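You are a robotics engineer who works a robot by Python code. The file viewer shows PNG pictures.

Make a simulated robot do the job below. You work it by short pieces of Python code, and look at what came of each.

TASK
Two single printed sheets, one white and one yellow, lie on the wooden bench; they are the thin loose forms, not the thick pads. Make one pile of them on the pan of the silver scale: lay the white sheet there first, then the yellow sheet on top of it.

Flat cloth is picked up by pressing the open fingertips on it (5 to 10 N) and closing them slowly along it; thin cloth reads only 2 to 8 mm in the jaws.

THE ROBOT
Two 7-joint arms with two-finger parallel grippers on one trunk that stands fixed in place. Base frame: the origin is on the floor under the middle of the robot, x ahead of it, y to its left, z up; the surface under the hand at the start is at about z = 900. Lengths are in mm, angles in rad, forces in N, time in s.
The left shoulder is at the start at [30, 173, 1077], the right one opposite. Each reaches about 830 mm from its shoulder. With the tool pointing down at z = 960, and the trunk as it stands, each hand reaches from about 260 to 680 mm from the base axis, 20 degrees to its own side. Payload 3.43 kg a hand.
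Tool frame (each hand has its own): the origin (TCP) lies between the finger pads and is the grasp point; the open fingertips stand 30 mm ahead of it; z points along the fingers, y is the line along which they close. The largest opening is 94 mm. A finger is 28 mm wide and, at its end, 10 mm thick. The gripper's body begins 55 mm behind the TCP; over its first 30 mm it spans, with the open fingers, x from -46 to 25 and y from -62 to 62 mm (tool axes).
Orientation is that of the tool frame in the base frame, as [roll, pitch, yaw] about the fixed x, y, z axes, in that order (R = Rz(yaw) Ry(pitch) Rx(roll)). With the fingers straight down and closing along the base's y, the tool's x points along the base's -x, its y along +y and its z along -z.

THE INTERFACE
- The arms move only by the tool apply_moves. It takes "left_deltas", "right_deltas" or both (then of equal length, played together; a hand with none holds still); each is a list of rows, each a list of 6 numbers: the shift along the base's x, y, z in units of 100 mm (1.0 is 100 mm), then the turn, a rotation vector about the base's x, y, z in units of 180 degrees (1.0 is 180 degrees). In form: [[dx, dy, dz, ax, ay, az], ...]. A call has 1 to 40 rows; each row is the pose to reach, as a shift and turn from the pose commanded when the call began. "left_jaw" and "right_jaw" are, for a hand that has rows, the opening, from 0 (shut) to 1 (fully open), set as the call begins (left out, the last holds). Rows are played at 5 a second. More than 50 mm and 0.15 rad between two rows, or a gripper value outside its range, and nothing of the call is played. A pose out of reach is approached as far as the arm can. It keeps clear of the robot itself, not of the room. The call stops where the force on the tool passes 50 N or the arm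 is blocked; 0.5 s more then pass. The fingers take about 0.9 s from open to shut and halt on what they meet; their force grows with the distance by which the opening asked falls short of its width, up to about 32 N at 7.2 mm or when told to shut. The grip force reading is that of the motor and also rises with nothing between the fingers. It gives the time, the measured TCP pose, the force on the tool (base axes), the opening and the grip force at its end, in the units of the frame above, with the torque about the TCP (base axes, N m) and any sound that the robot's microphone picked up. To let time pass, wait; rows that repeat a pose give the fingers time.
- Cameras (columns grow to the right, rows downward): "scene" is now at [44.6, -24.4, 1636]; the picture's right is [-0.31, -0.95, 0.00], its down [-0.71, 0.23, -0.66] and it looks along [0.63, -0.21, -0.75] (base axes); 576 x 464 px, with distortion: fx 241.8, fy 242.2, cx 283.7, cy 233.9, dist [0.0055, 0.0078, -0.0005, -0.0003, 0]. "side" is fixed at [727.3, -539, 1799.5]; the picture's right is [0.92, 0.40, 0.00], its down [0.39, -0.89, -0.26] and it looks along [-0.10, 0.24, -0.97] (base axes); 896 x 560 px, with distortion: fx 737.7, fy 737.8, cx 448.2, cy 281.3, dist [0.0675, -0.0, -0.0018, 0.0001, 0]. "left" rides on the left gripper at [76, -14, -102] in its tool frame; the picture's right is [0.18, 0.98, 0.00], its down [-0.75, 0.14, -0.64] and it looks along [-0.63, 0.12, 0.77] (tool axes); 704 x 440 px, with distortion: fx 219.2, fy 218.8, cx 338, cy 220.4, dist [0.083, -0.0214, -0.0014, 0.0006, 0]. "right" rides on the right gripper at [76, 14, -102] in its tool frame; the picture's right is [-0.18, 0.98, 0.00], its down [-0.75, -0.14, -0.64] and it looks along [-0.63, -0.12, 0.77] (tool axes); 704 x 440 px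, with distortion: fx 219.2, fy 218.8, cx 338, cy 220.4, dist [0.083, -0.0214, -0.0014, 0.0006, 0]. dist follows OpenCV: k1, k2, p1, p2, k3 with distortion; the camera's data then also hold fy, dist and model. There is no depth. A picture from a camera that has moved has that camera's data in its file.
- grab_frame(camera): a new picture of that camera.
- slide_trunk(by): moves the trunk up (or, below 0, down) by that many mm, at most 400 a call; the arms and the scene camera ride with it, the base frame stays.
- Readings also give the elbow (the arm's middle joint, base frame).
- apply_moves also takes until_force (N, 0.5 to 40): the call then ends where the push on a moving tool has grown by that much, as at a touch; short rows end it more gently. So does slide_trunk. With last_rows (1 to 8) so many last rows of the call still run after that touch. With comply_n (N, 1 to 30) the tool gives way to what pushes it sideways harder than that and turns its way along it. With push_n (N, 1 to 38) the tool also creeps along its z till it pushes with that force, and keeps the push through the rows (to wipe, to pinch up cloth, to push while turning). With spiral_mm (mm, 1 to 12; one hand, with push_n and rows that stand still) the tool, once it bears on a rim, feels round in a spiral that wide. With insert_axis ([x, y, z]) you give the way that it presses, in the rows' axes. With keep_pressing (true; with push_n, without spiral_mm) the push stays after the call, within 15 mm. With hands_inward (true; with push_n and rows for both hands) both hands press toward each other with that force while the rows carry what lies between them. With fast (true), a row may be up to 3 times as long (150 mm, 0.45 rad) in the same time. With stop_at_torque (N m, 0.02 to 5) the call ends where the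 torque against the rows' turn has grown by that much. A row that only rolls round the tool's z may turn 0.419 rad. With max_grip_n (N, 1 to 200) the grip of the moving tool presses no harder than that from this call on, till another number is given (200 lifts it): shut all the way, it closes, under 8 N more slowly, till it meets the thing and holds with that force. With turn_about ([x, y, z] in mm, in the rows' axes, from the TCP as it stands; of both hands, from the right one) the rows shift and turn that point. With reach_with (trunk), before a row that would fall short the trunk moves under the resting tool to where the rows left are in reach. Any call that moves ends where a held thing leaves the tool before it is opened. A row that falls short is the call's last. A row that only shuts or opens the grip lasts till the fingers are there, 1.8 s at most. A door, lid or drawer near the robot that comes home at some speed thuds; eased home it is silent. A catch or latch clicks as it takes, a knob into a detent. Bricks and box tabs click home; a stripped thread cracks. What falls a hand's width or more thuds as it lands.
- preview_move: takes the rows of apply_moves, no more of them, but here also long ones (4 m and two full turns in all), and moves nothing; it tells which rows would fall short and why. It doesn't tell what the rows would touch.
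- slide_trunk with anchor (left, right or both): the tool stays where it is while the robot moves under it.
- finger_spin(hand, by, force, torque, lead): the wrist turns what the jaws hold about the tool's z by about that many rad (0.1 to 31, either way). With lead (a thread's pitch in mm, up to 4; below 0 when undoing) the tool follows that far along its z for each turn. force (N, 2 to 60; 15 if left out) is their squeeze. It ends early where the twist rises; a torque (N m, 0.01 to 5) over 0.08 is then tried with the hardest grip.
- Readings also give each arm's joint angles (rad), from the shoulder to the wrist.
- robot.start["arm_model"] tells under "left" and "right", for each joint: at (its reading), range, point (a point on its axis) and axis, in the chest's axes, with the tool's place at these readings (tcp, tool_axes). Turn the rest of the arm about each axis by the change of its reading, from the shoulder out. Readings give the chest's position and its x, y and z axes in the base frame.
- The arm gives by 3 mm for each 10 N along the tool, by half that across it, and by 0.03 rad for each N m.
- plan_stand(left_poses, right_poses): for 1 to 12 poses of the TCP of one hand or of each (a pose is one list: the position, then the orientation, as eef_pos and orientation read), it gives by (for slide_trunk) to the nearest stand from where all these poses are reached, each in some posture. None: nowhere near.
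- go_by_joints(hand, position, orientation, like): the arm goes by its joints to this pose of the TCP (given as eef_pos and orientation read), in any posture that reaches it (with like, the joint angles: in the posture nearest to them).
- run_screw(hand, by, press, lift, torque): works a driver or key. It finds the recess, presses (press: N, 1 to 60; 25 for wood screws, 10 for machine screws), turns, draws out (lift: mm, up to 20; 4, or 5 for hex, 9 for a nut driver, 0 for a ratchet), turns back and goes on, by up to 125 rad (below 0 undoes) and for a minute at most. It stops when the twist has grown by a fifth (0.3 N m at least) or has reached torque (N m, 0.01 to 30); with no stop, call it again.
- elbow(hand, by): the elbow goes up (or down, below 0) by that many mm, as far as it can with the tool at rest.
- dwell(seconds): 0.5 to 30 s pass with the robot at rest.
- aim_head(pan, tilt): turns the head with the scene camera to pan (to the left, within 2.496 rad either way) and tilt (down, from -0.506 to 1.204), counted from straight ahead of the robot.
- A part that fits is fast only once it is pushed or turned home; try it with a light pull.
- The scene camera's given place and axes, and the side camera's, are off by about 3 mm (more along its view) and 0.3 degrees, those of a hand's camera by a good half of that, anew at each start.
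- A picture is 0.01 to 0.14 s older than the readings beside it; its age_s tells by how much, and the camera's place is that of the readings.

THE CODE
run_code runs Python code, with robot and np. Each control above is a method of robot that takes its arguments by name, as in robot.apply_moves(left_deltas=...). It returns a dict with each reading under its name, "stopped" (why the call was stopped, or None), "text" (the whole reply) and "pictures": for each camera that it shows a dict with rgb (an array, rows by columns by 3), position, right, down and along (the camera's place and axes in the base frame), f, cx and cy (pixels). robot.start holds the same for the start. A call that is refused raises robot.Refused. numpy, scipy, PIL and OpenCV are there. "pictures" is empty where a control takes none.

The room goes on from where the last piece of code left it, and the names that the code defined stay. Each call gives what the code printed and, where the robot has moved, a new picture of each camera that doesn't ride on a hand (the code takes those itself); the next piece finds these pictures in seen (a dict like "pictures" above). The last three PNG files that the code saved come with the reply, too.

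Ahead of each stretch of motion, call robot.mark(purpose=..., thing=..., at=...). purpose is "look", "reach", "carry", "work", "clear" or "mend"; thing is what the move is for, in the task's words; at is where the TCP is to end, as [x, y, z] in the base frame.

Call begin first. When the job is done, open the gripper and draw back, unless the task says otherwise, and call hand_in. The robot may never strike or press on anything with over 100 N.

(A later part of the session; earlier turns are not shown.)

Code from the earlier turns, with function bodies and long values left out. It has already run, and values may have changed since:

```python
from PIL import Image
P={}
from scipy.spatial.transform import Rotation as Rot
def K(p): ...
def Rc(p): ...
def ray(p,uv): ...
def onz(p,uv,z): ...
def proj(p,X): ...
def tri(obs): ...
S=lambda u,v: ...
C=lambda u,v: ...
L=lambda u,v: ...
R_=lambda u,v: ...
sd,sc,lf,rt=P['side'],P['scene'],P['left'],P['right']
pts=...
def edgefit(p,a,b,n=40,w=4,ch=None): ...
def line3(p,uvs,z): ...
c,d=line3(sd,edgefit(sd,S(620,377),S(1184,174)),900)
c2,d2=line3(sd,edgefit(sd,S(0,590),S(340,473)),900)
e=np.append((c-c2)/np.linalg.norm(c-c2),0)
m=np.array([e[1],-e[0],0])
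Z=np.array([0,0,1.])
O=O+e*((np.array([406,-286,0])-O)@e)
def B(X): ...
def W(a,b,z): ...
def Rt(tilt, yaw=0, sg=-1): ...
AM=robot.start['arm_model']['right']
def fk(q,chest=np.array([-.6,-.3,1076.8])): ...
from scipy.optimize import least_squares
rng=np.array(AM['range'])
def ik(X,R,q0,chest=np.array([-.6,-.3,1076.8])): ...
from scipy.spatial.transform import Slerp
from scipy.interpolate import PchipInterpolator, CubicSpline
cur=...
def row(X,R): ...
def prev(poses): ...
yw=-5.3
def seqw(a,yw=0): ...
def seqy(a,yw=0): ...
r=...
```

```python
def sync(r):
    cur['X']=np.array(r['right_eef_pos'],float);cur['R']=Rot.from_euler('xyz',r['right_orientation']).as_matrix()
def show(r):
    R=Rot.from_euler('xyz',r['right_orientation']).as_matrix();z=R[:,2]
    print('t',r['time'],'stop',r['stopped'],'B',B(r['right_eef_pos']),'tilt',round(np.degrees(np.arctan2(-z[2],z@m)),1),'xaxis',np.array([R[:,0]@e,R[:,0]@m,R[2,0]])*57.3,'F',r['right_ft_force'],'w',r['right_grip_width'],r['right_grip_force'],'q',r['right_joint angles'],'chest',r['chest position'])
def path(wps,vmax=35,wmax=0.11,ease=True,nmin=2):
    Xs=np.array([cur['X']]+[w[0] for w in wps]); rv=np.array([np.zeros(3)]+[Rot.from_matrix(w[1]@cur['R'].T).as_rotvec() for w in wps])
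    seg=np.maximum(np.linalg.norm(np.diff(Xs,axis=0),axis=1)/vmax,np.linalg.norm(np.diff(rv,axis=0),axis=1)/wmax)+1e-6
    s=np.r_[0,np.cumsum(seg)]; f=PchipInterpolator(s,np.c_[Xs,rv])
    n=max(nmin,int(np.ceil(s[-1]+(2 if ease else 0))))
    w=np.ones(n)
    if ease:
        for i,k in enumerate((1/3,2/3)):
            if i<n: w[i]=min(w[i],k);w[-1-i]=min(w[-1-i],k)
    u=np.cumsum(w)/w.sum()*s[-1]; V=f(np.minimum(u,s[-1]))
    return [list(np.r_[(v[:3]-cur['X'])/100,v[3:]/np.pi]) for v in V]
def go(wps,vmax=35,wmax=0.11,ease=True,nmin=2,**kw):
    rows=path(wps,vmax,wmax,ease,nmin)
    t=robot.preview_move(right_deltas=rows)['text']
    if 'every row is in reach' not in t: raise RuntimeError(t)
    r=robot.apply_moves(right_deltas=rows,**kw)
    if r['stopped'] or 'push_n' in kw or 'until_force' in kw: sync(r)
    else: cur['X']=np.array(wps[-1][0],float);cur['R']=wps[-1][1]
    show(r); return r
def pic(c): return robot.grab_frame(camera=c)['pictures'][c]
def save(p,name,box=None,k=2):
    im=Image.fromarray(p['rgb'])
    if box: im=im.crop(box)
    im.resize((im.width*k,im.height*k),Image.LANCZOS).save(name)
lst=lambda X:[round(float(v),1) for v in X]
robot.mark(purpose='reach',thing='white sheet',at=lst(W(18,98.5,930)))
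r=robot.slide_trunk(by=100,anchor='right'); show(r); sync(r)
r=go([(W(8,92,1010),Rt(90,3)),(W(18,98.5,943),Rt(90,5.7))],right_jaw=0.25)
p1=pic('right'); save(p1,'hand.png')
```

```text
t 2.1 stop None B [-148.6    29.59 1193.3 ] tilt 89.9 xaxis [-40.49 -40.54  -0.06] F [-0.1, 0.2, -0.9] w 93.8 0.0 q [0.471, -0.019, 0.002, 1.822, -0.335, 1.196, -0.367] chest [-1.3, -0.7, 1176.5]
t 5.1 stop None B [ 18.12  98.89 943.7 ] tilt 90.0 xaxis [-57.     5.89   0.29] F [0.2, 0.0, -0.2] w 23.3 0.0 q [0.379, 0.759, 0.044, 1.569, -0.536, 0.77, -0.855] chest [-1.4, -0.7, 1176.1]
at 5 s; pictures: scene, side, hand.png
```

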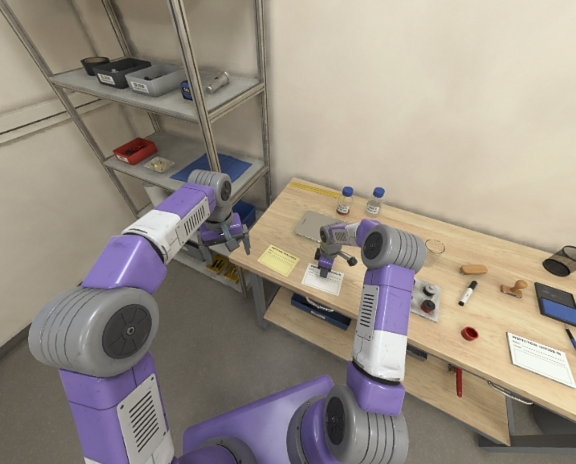

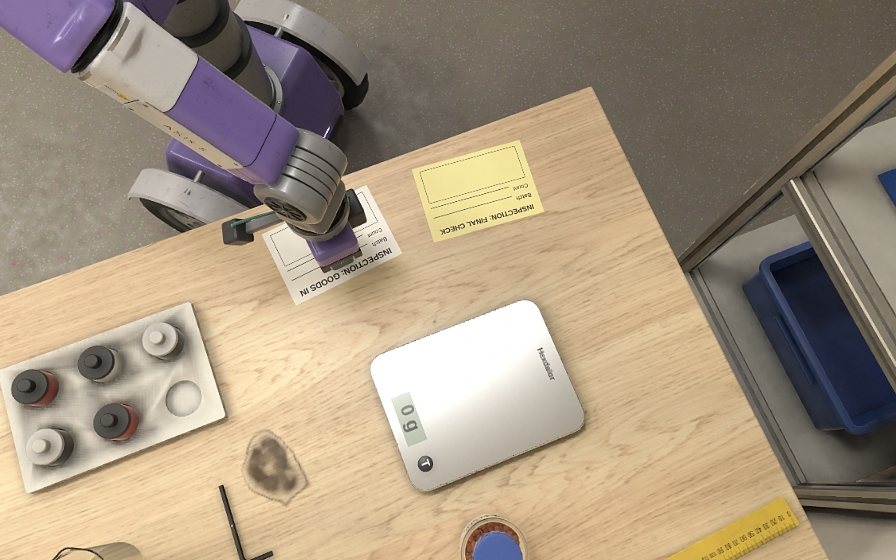

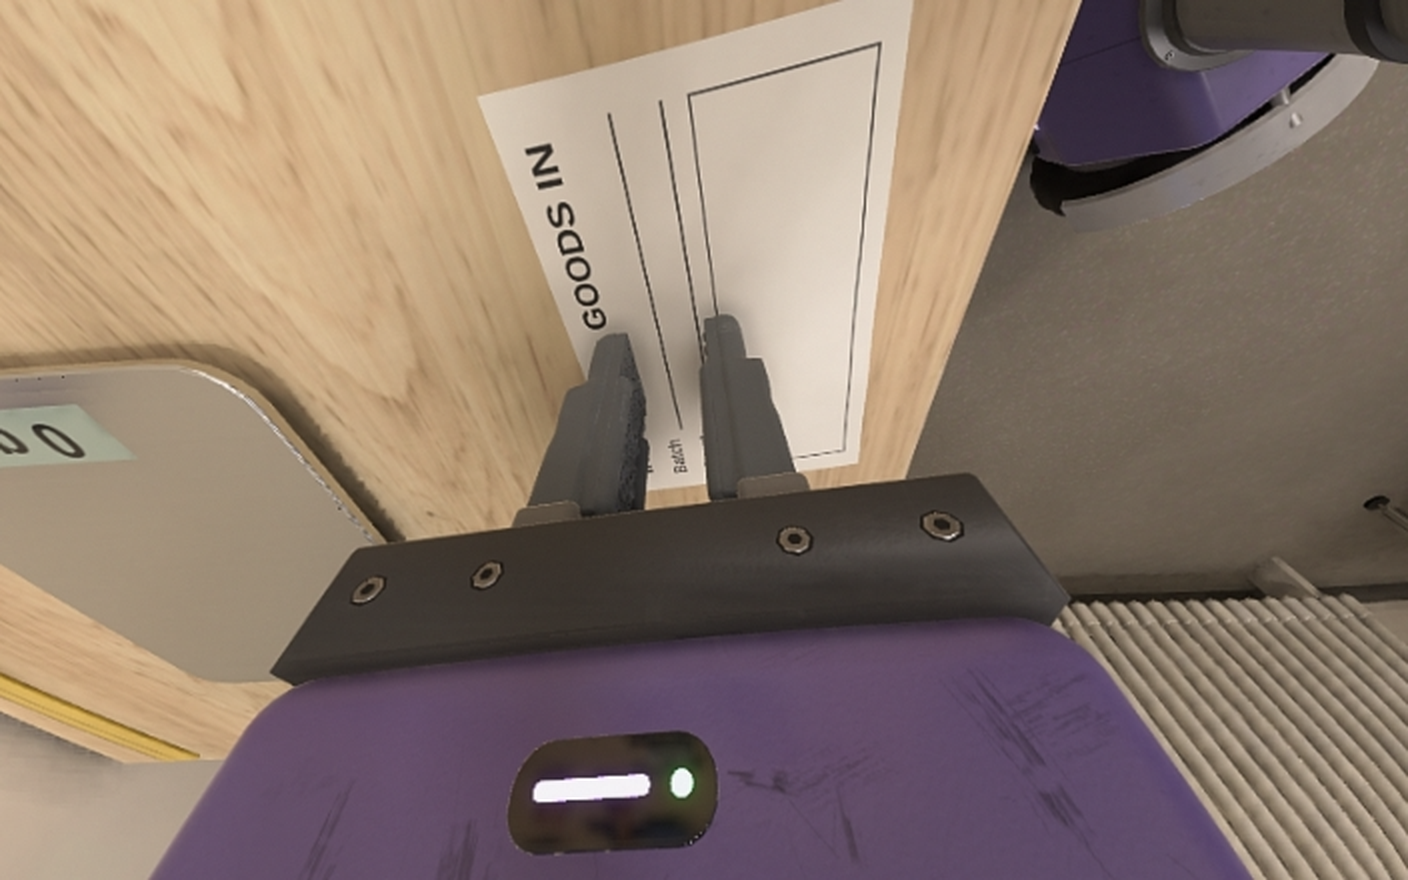

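```python
for nm,uv in [('farR',(478,97)),('nearL',(858,463)),('near',(912,5)),('edge',(1079,3)),('edge',(975,290)),('edge',(907,475))]: print(nm,B(onz(p1,S(*uv),900)))
for uv in [(260,410),(380,540),(50,369)]: print(B(onz(p1,S(*uv),917)),B(onz(p1,S(*uv),921)))
save(seen['scene'],'scene.png',(400,220,576,420),6)
r=go([(W(18,98.5,925),Rt(90,5.7))],vmax=2,ease=False,until_force=3)
print(r['text'])
p2=pic('right'); save(p2,'hand.png')
```

```text
farR [-54.97 143.2  900.  ]
nearL [ 82.03  23.19 900.  ]
near [-61.82  37.9  900.  ]
edge [-58.11   0.62 900.  ]
edge [  7.09   0.01 900.  ]
edge [ 91.3    0.47 900.  ]
[ 22.57 242.92 917.  ] [ 20.08 238.26 921.  ]
[ 94.9  239.64 917.  ] [ 90.17 235.08 921.  ]
[  2.63 295.47 917.  ] [  0.76 289.18 921.  ]
t 7.4 stop stopped in row 9 (right hand): the force on the tool changed by as much as was asked; the commanded pose now lies on the row's line, as far along as the tool got B [ 17.76  99.66 931.4 ] tilt 90.0 xaxis [-57.     5.89   0.29] F [0.8, -0.1, 0.0] w 23.3 0.0 q [0.384, 0.785, 0.038, 1.56, -0.541, 0.749, -0.853] chest [-1.4, -0.6, 1176.1]
time: 7.4
left_eef_pos: [469.4, -5.2, 1220.6]
left_orientation: [3.142, -0.001, 3.141]
left_ft_force: [0.6, 0.8, -0.2]
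left_moment: [-0.01, -0.01, 0.02]
left_grip_width: 93.8
left_grip_force: 0.1
left_joint angles: [-0.56, 0.62, -0.063, 1.302, -0.272, 1.401, 0.578]
left_elbow: [214.3, 150.4, 1443.4]
right_eef_pos: [488.3, -343.0, 931.4]
right_orientation: [3.141, -0.005, -2.252]
right_ft_force: [0.8, -0.1, 0.0]
right_moment: [0.02, -0.03, 0.01]
right_grip_width: 23.3
right_grip_force: 0.0
right_joint angles: [0.384, 0.785, 0.038, 1.56, -0.541, 0.749, -0.853]
right_elbow: [266.0, -329.3, 1334.2]
right joints allow a turn about the tool's z of: [4.887, -2.443]
trunk travel left (down, up): [-293.0, 117.0]
chest position: [-1.4, -0.6, 1176.1]
chest axes: [[1.0, 0.0, 0.0001], [0.0, 1.0, -0.0001], [-0.0001, 0.0001, 1.0]]
head pan, tilt: [-0.318, 0.845]
stopped in row 9 (right hand): the force on the tool changed by as much as was asked; the commanded pose now lies on the row's line, as far along as the tool got
at 7 s; pictures: scene, side, scene.png, hand.png
```

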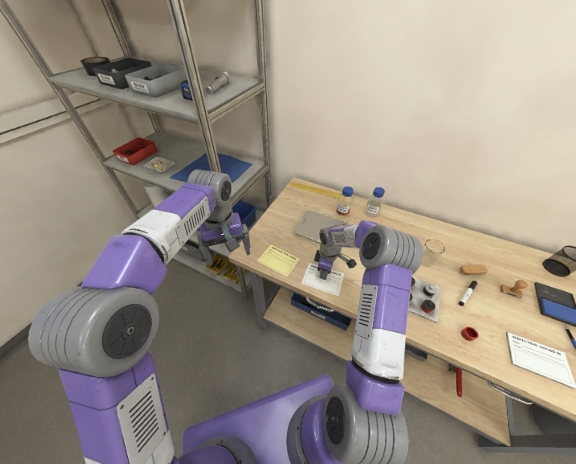

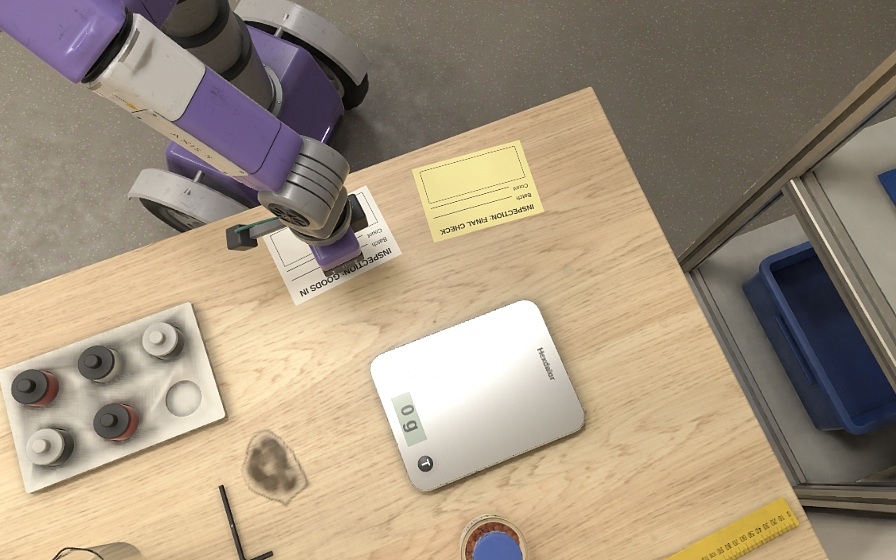

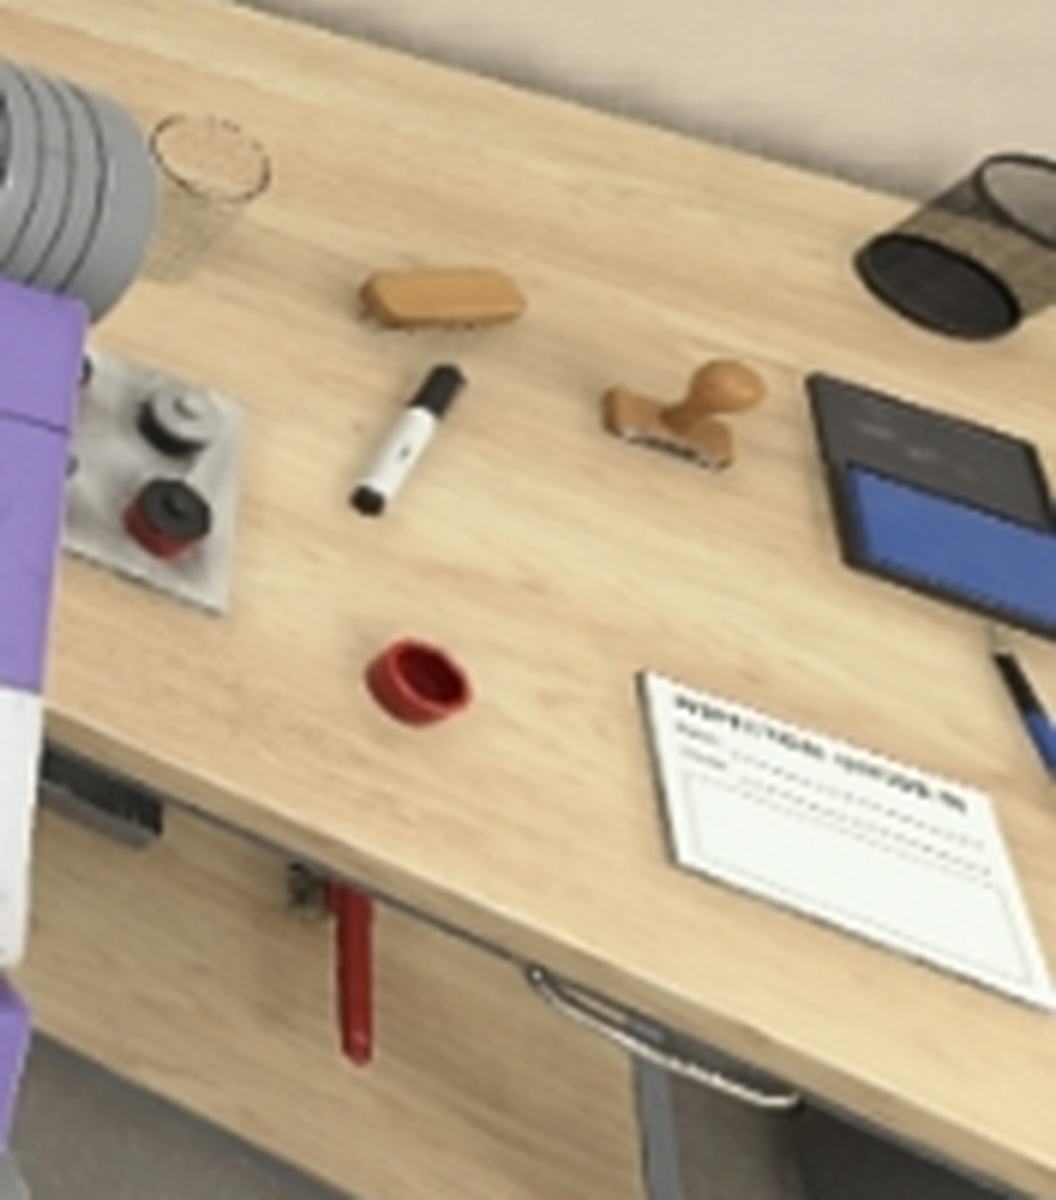

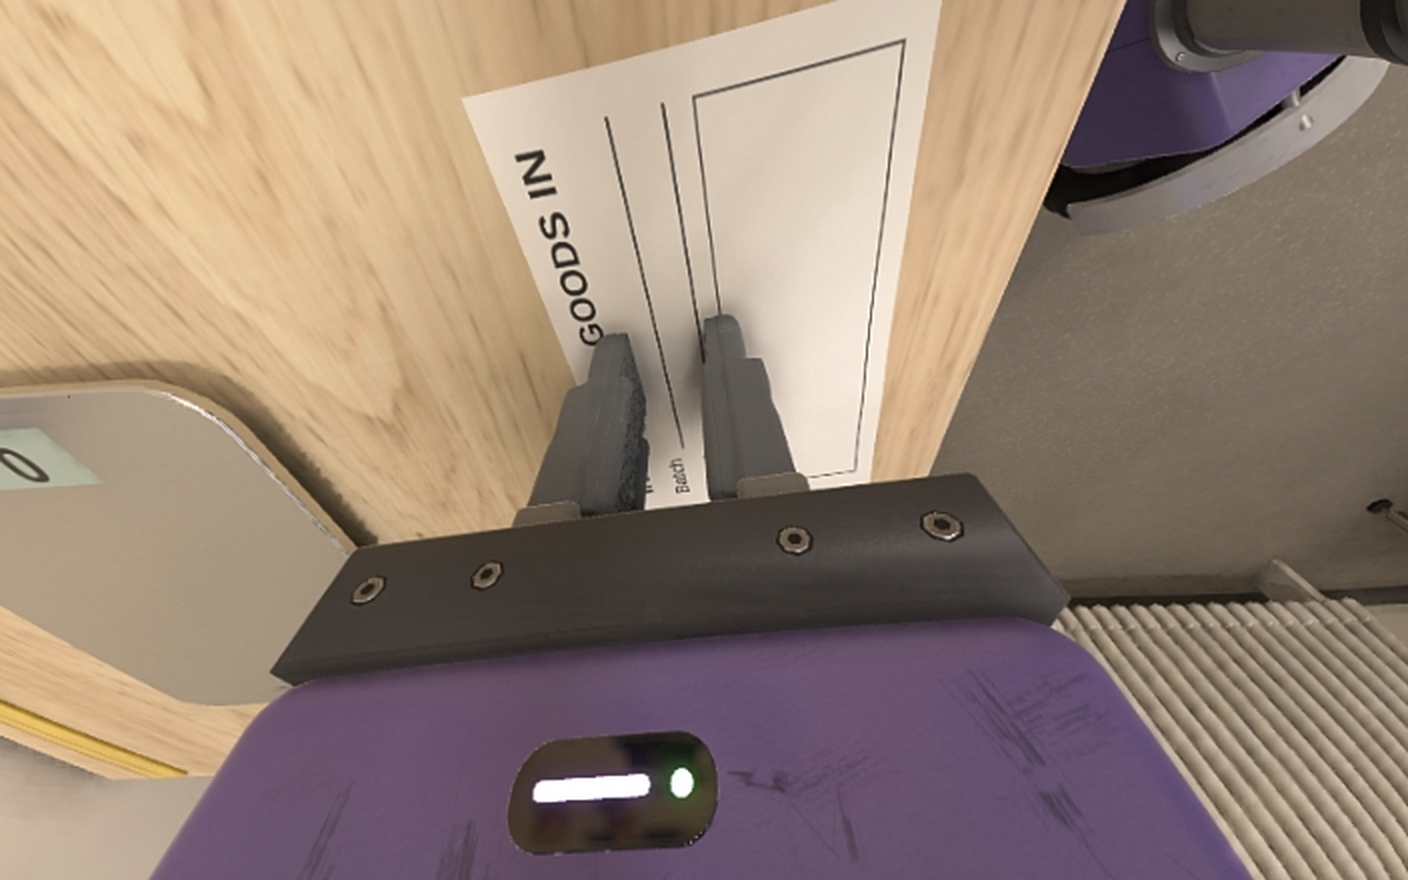

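```python
robot.mark(purpose='work',thing='white sheet',at=lst(W(35,33,931)))
r=go([(W(35,33,cur['X'][2]),Rt(90,0))],vmax=5,push_n=4)
print(r['text'].split('\n')[-1],r['right_moment'])
p3=pic('right'); save(p3,'hand.png'); pl=pic('left'); save(pl,'left.png',(0,0,352,220),4)
```

```text
t 10.9 stop None B [ 35.53  32.09 929.3 ] tilt 89.7 xaxis [-57.3   -0.    -0.11] F [0.9, -1.9, 3.8] w 23.2 0.0 q [0.237, 0.71, -0.042, 1.812, -0.571, 0.597, -0.585] chest [-1.5, -0.7, 1176.1]
head pan, tilt: [-0.318, 0.845] [0.02, 0.07, 0.01]
at 11 s; pictures: scene, side, hand.png, left.png
```

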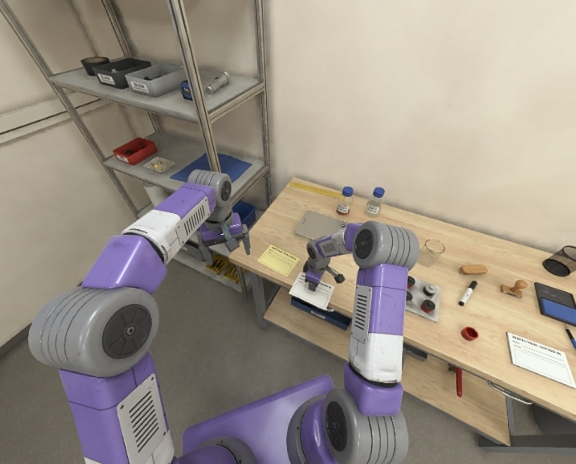

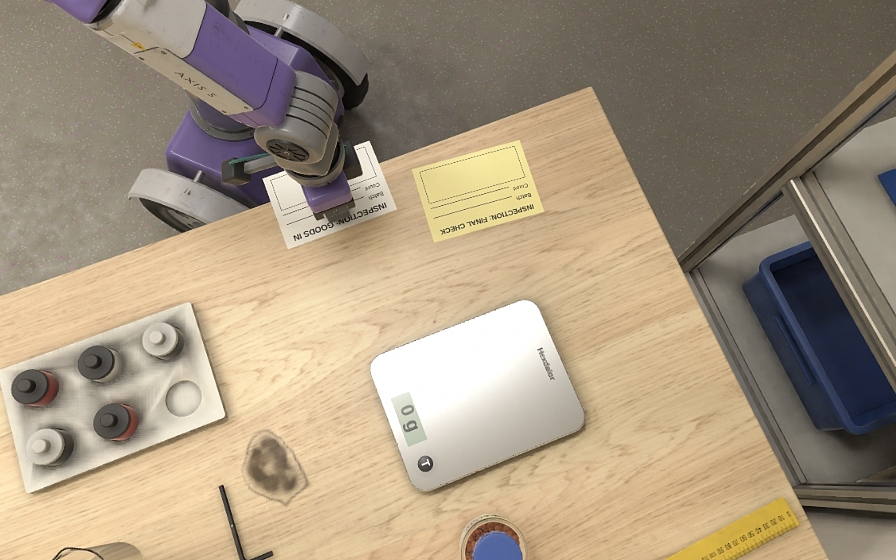

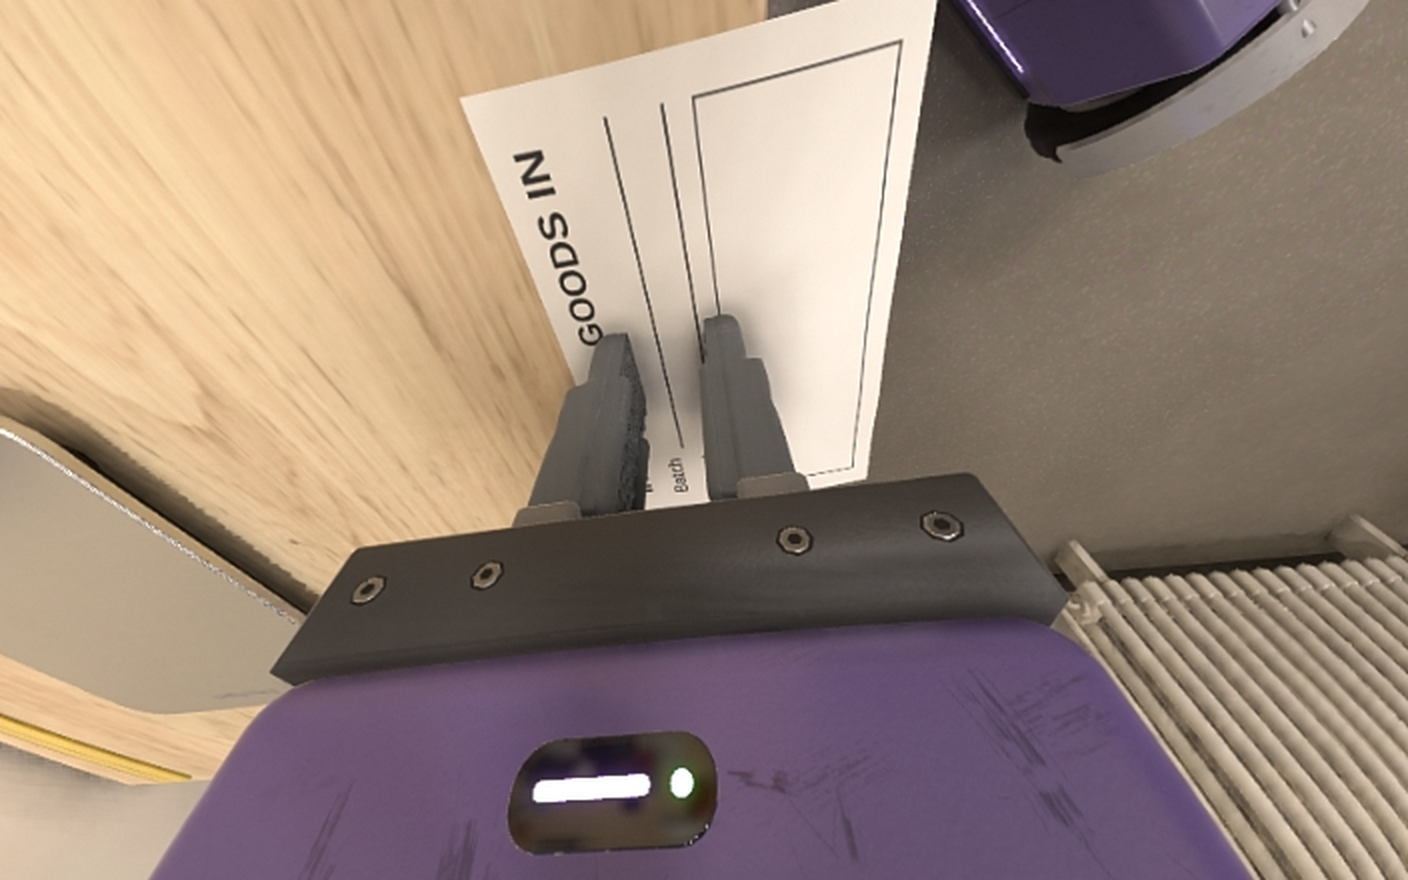

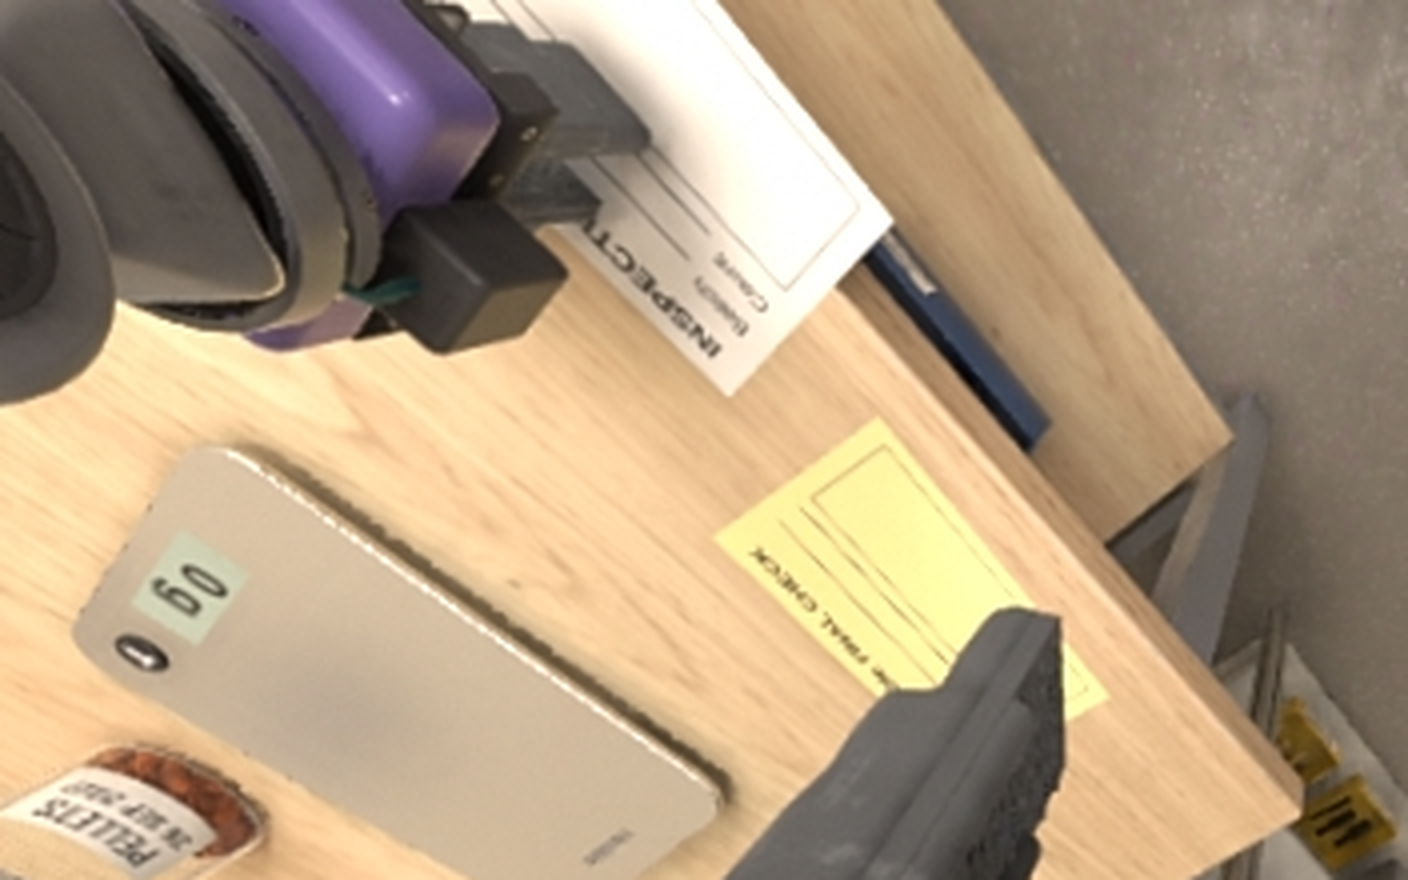

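```python
def T(a,b,z,tilt,yaw=0):
    R=Rt(tilt,yaw); return (W(a,b,z)-30*R[:,2],R)
print(B(tri([(seen['side'],(369.5,140.5)),(pl,(893/4-.4,220/4-.4)),(p3,S(867,479))])[0]))
robot.mark(purpose='reach',thing='white sheet',at=lst(T(34,-10,900,0)[0]))
r=go([T(35,31,918,88),T(35,-12,942,55),T(34,-56,930,22),T(34,-56,903,3),T(34,-48,899,0)],vmax=22,wmax=0.12)
p4=pic('right'); save(p4,'hand.png'); pl=pic('left'); save(pl,'left.png',(0,0,352,220),4)
```

```text
[108.74 -36.28 896.68]
t 14.8 stop None B [ 34.82 -78.93 899.1 ] tilt 0.0 xaxis [-57.3    0.11  -0.06] F [0.0, 0.6, 0.1] w 23.3 0.1 q [-0.709, 1.682, -0.41, 2.15, -1.723, 1.487, 2.047] chest [-1.3, -0.7, 1176.1]
at 15 s; pictures: scene, side, hand.png, left.png
```

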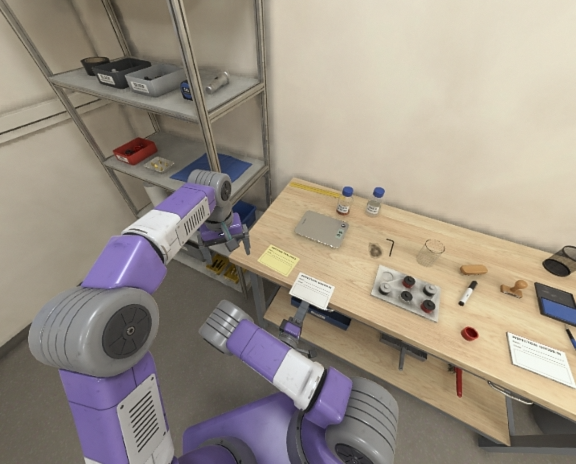

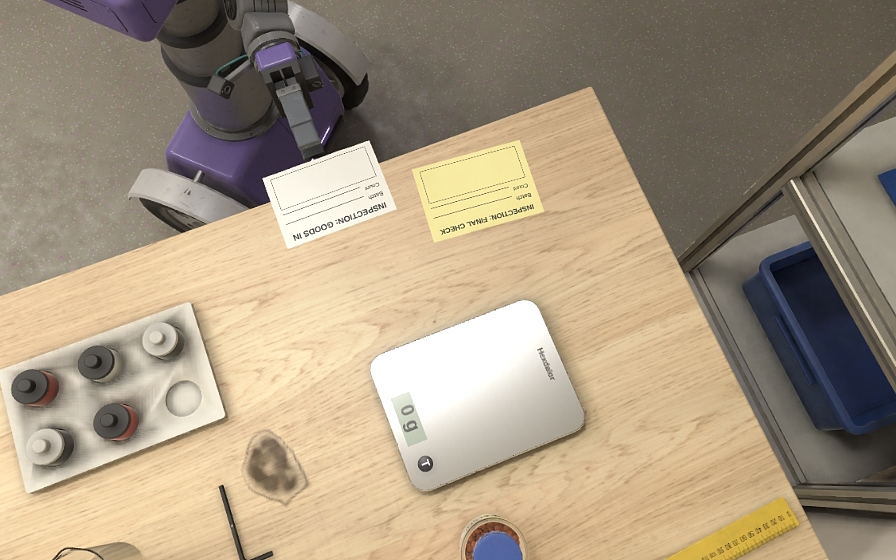

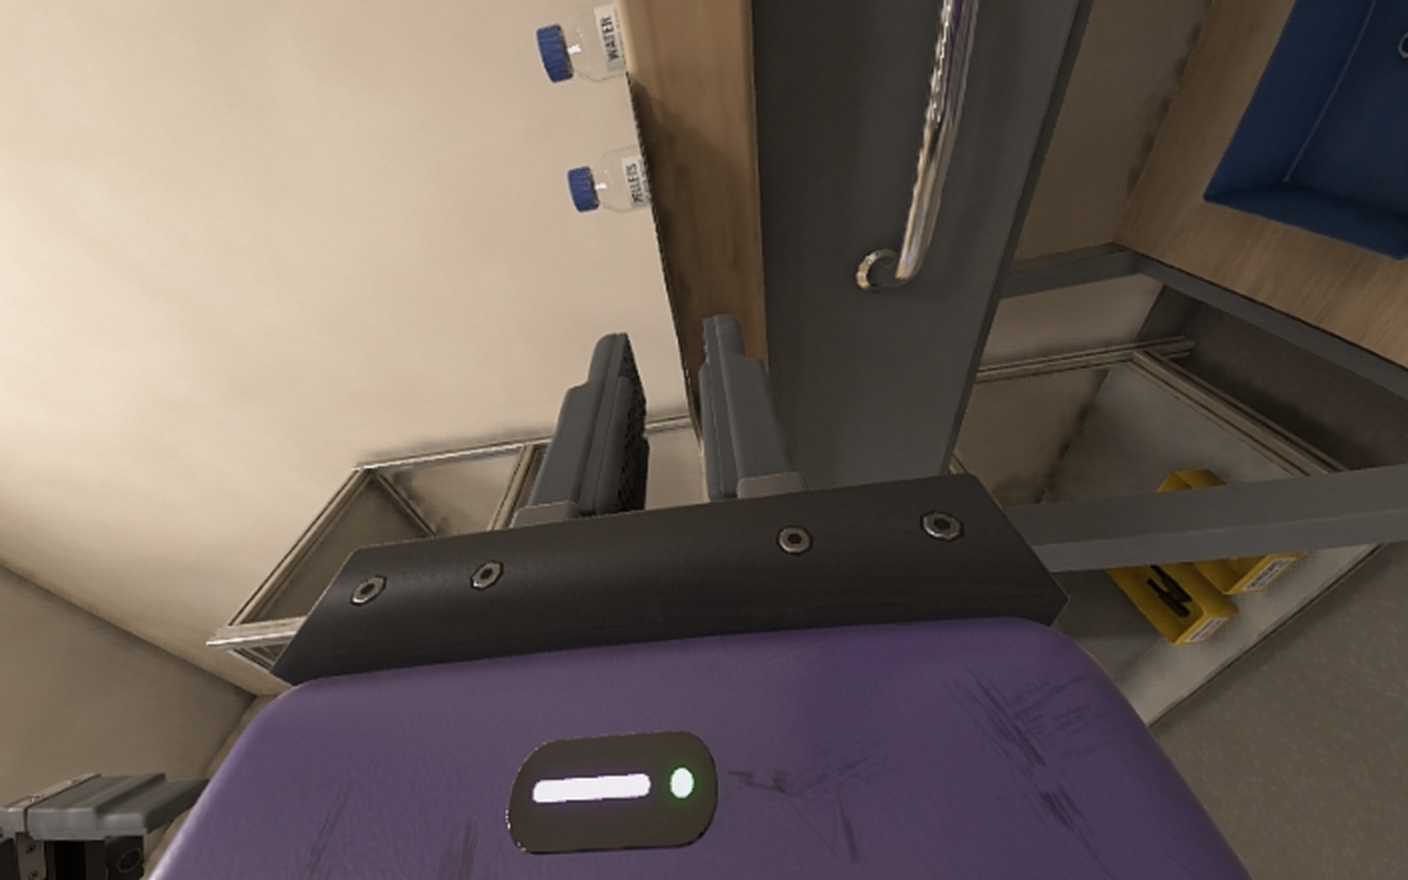

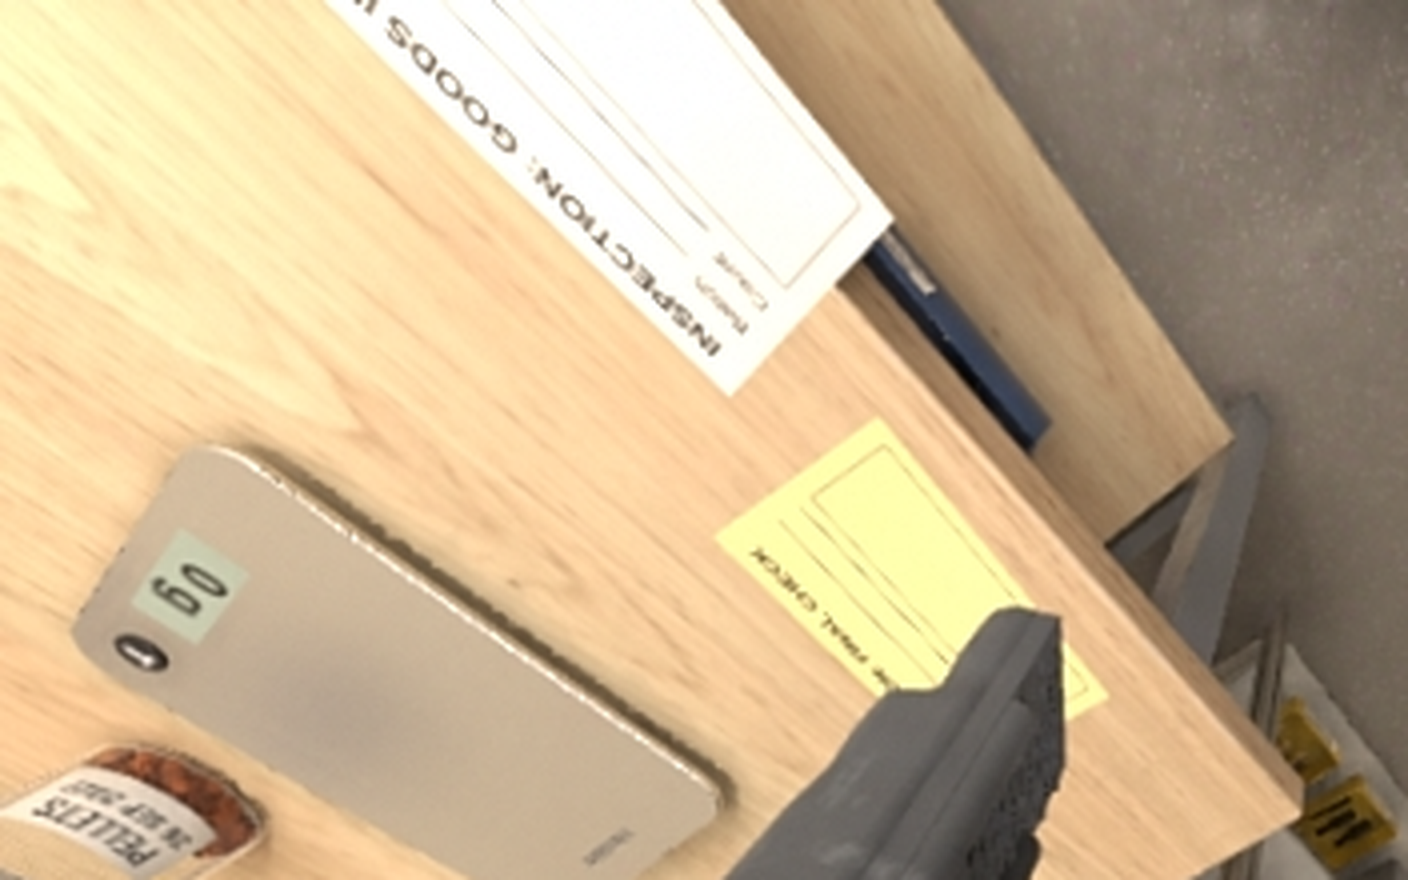

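```python
r=go([T(34,-13,900.5,0)],vmax=12)
r=robot.apply_moves(right_deltas=[[0]*6],right_jaw=0,max_grip_n=15); show(r)
p5=pic('right'); save(p5,'hand.png'); save(pic('side'),'side.png',(200,60,500,300),4)
```

```text
t 16.2 stop None B [ 34.92 -42.44 901.1 ] tilt 0.1 xaxis [-57.3    0.11  -0.06] F [0.2, -0.1, -0.1] w 23.3 0.1 q [-0.656, 1.67, -0.499, 2.121, -1.81, 1.438, 2.037] chest [-1.3, -0.7, 1176.1]
t 17.5 stop None B [ 34.85 -42.37 901.1 ] tilt 0.2 xaxis [-57.3    0.05  -0.06] F [-0.1, 0.8, -0.5] w 1.5 15.1 q [-0.656, 1.67, -0.499, 2.121, -1.812, 1.438, 2.037] chest [-1.3, -0.7, 1176.1]
at 18 s; pictures: scene, side, hand.png, side.png
```

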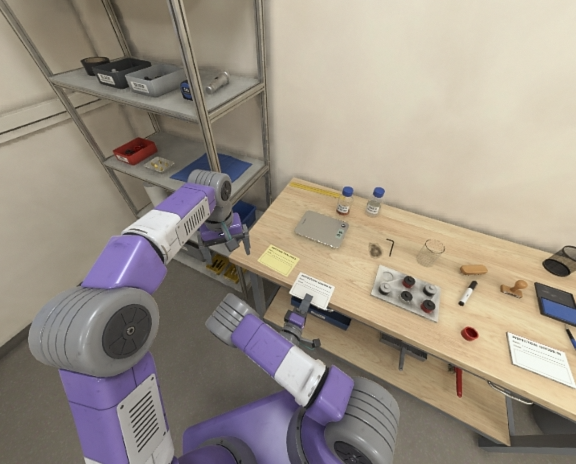

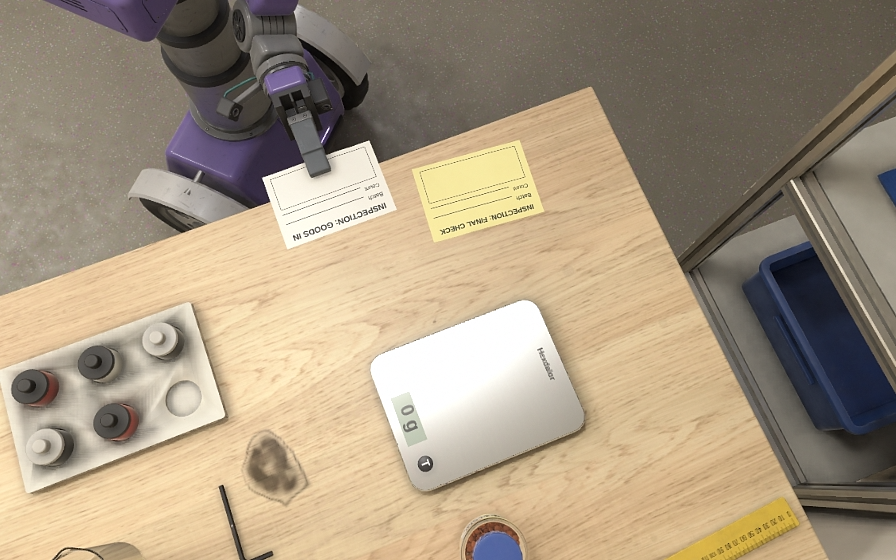

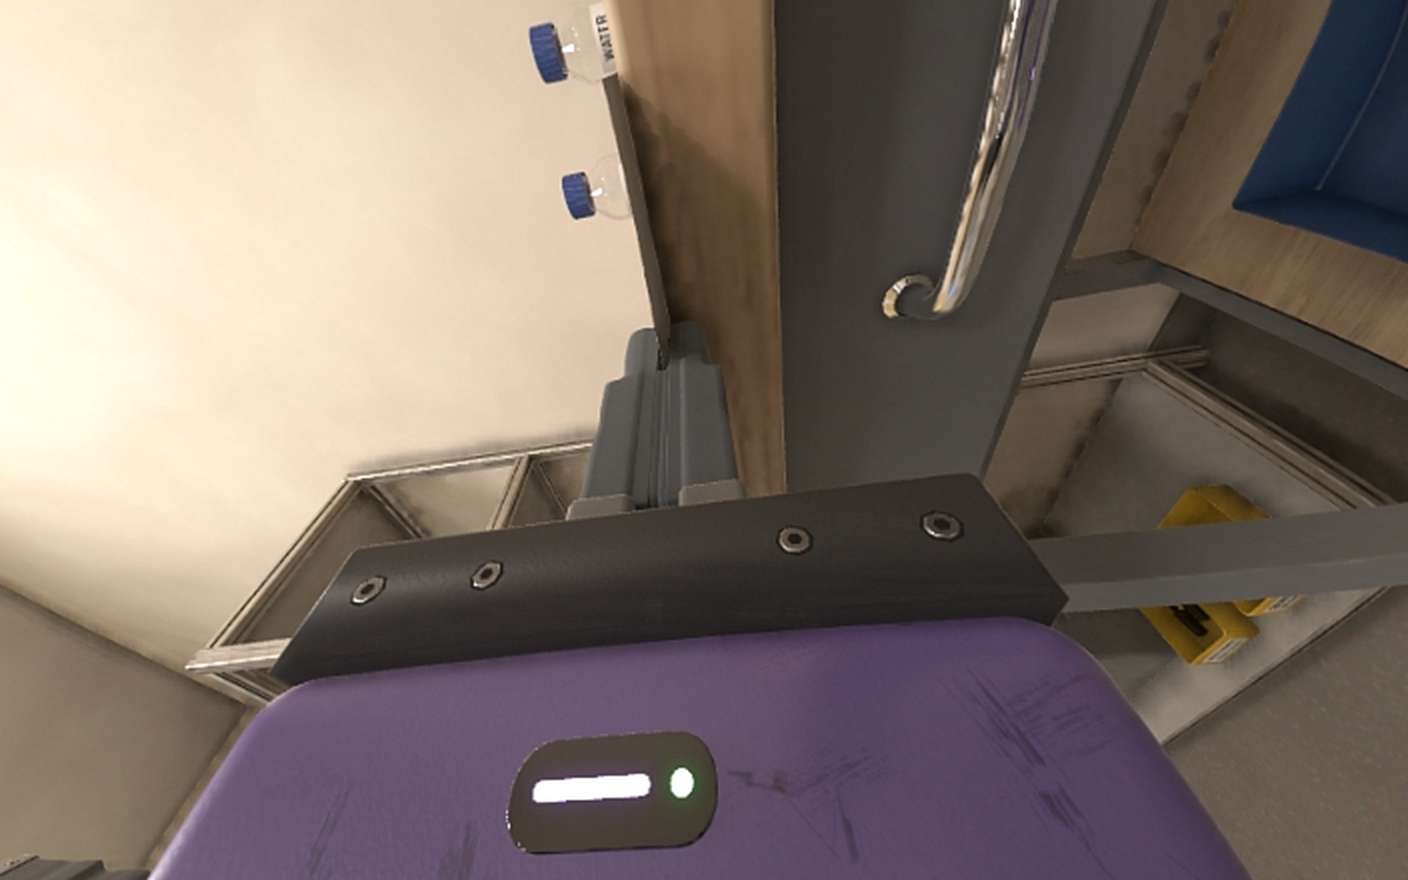

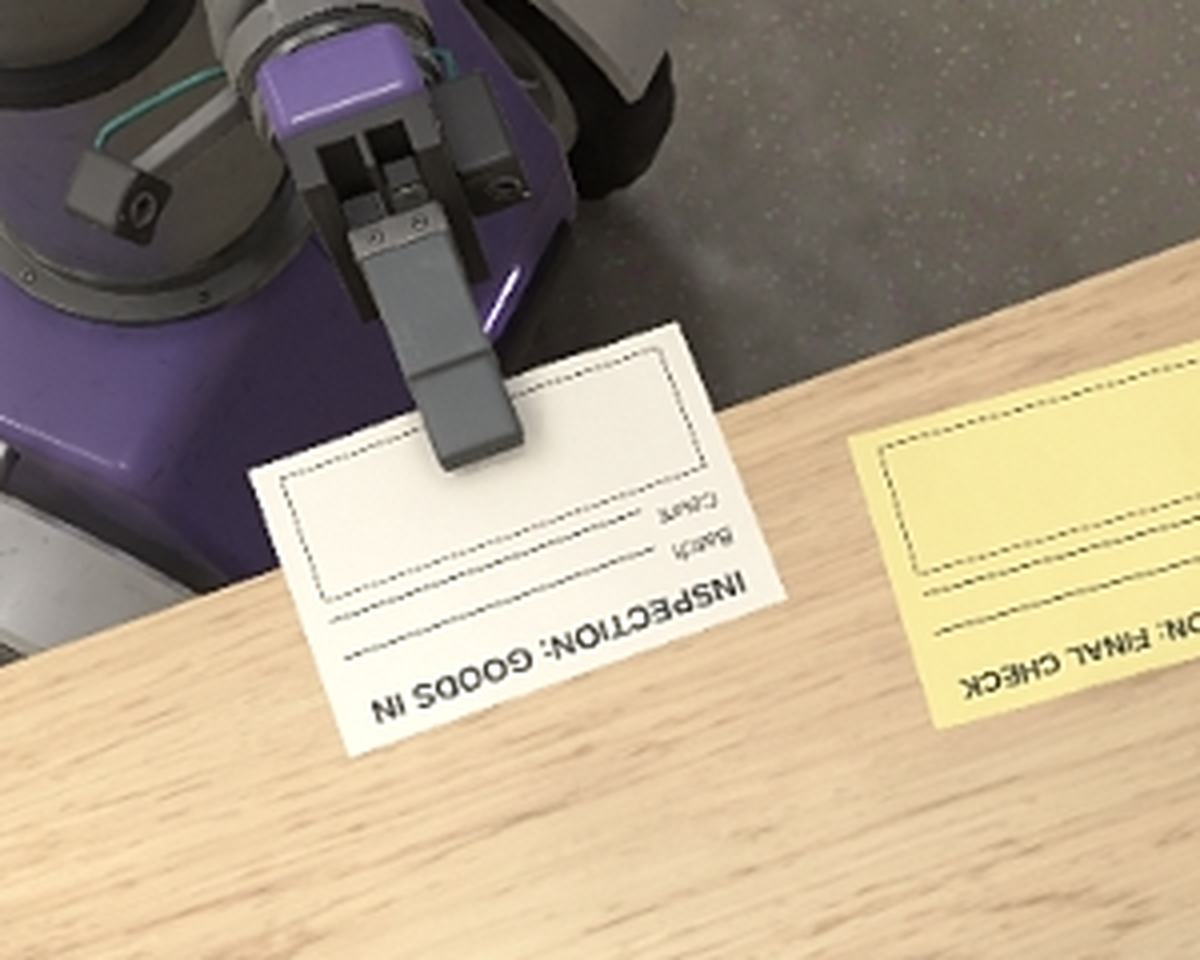

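```python
robot.mark(purpose='carry',thing='white sheet',at=lst(T(124,300,933,30)[0]))
r=go([T(36,-10,945,0),T(55,55,995,8),T(105,230,1008,22),T(124,303,1000,26)],vmax=26)
p6=pic('right'); save(p6,'hand.png'); s6=pic('side'); save(s6,'side.png',(330,250,630,520),4); pl=pic('left'); save(pl,'left.png',(0,0,352,220),4)
```

```text
t 21.6 stop None B [ 123.75  276.43 1012.8 ] tilt 26.3 xaxis [-57.3   -0.06  -0.46] F [0.4, 0.6, 0.0] w 1.5 15.5 q [-0.269, 1.244, -0.913, 1.276, -1.752, 0.297, 0.983] chest [-0.2, -0.2, 1174.9]
at 22 s; pictures: scene, side, hand.png, side.png, left.png
```

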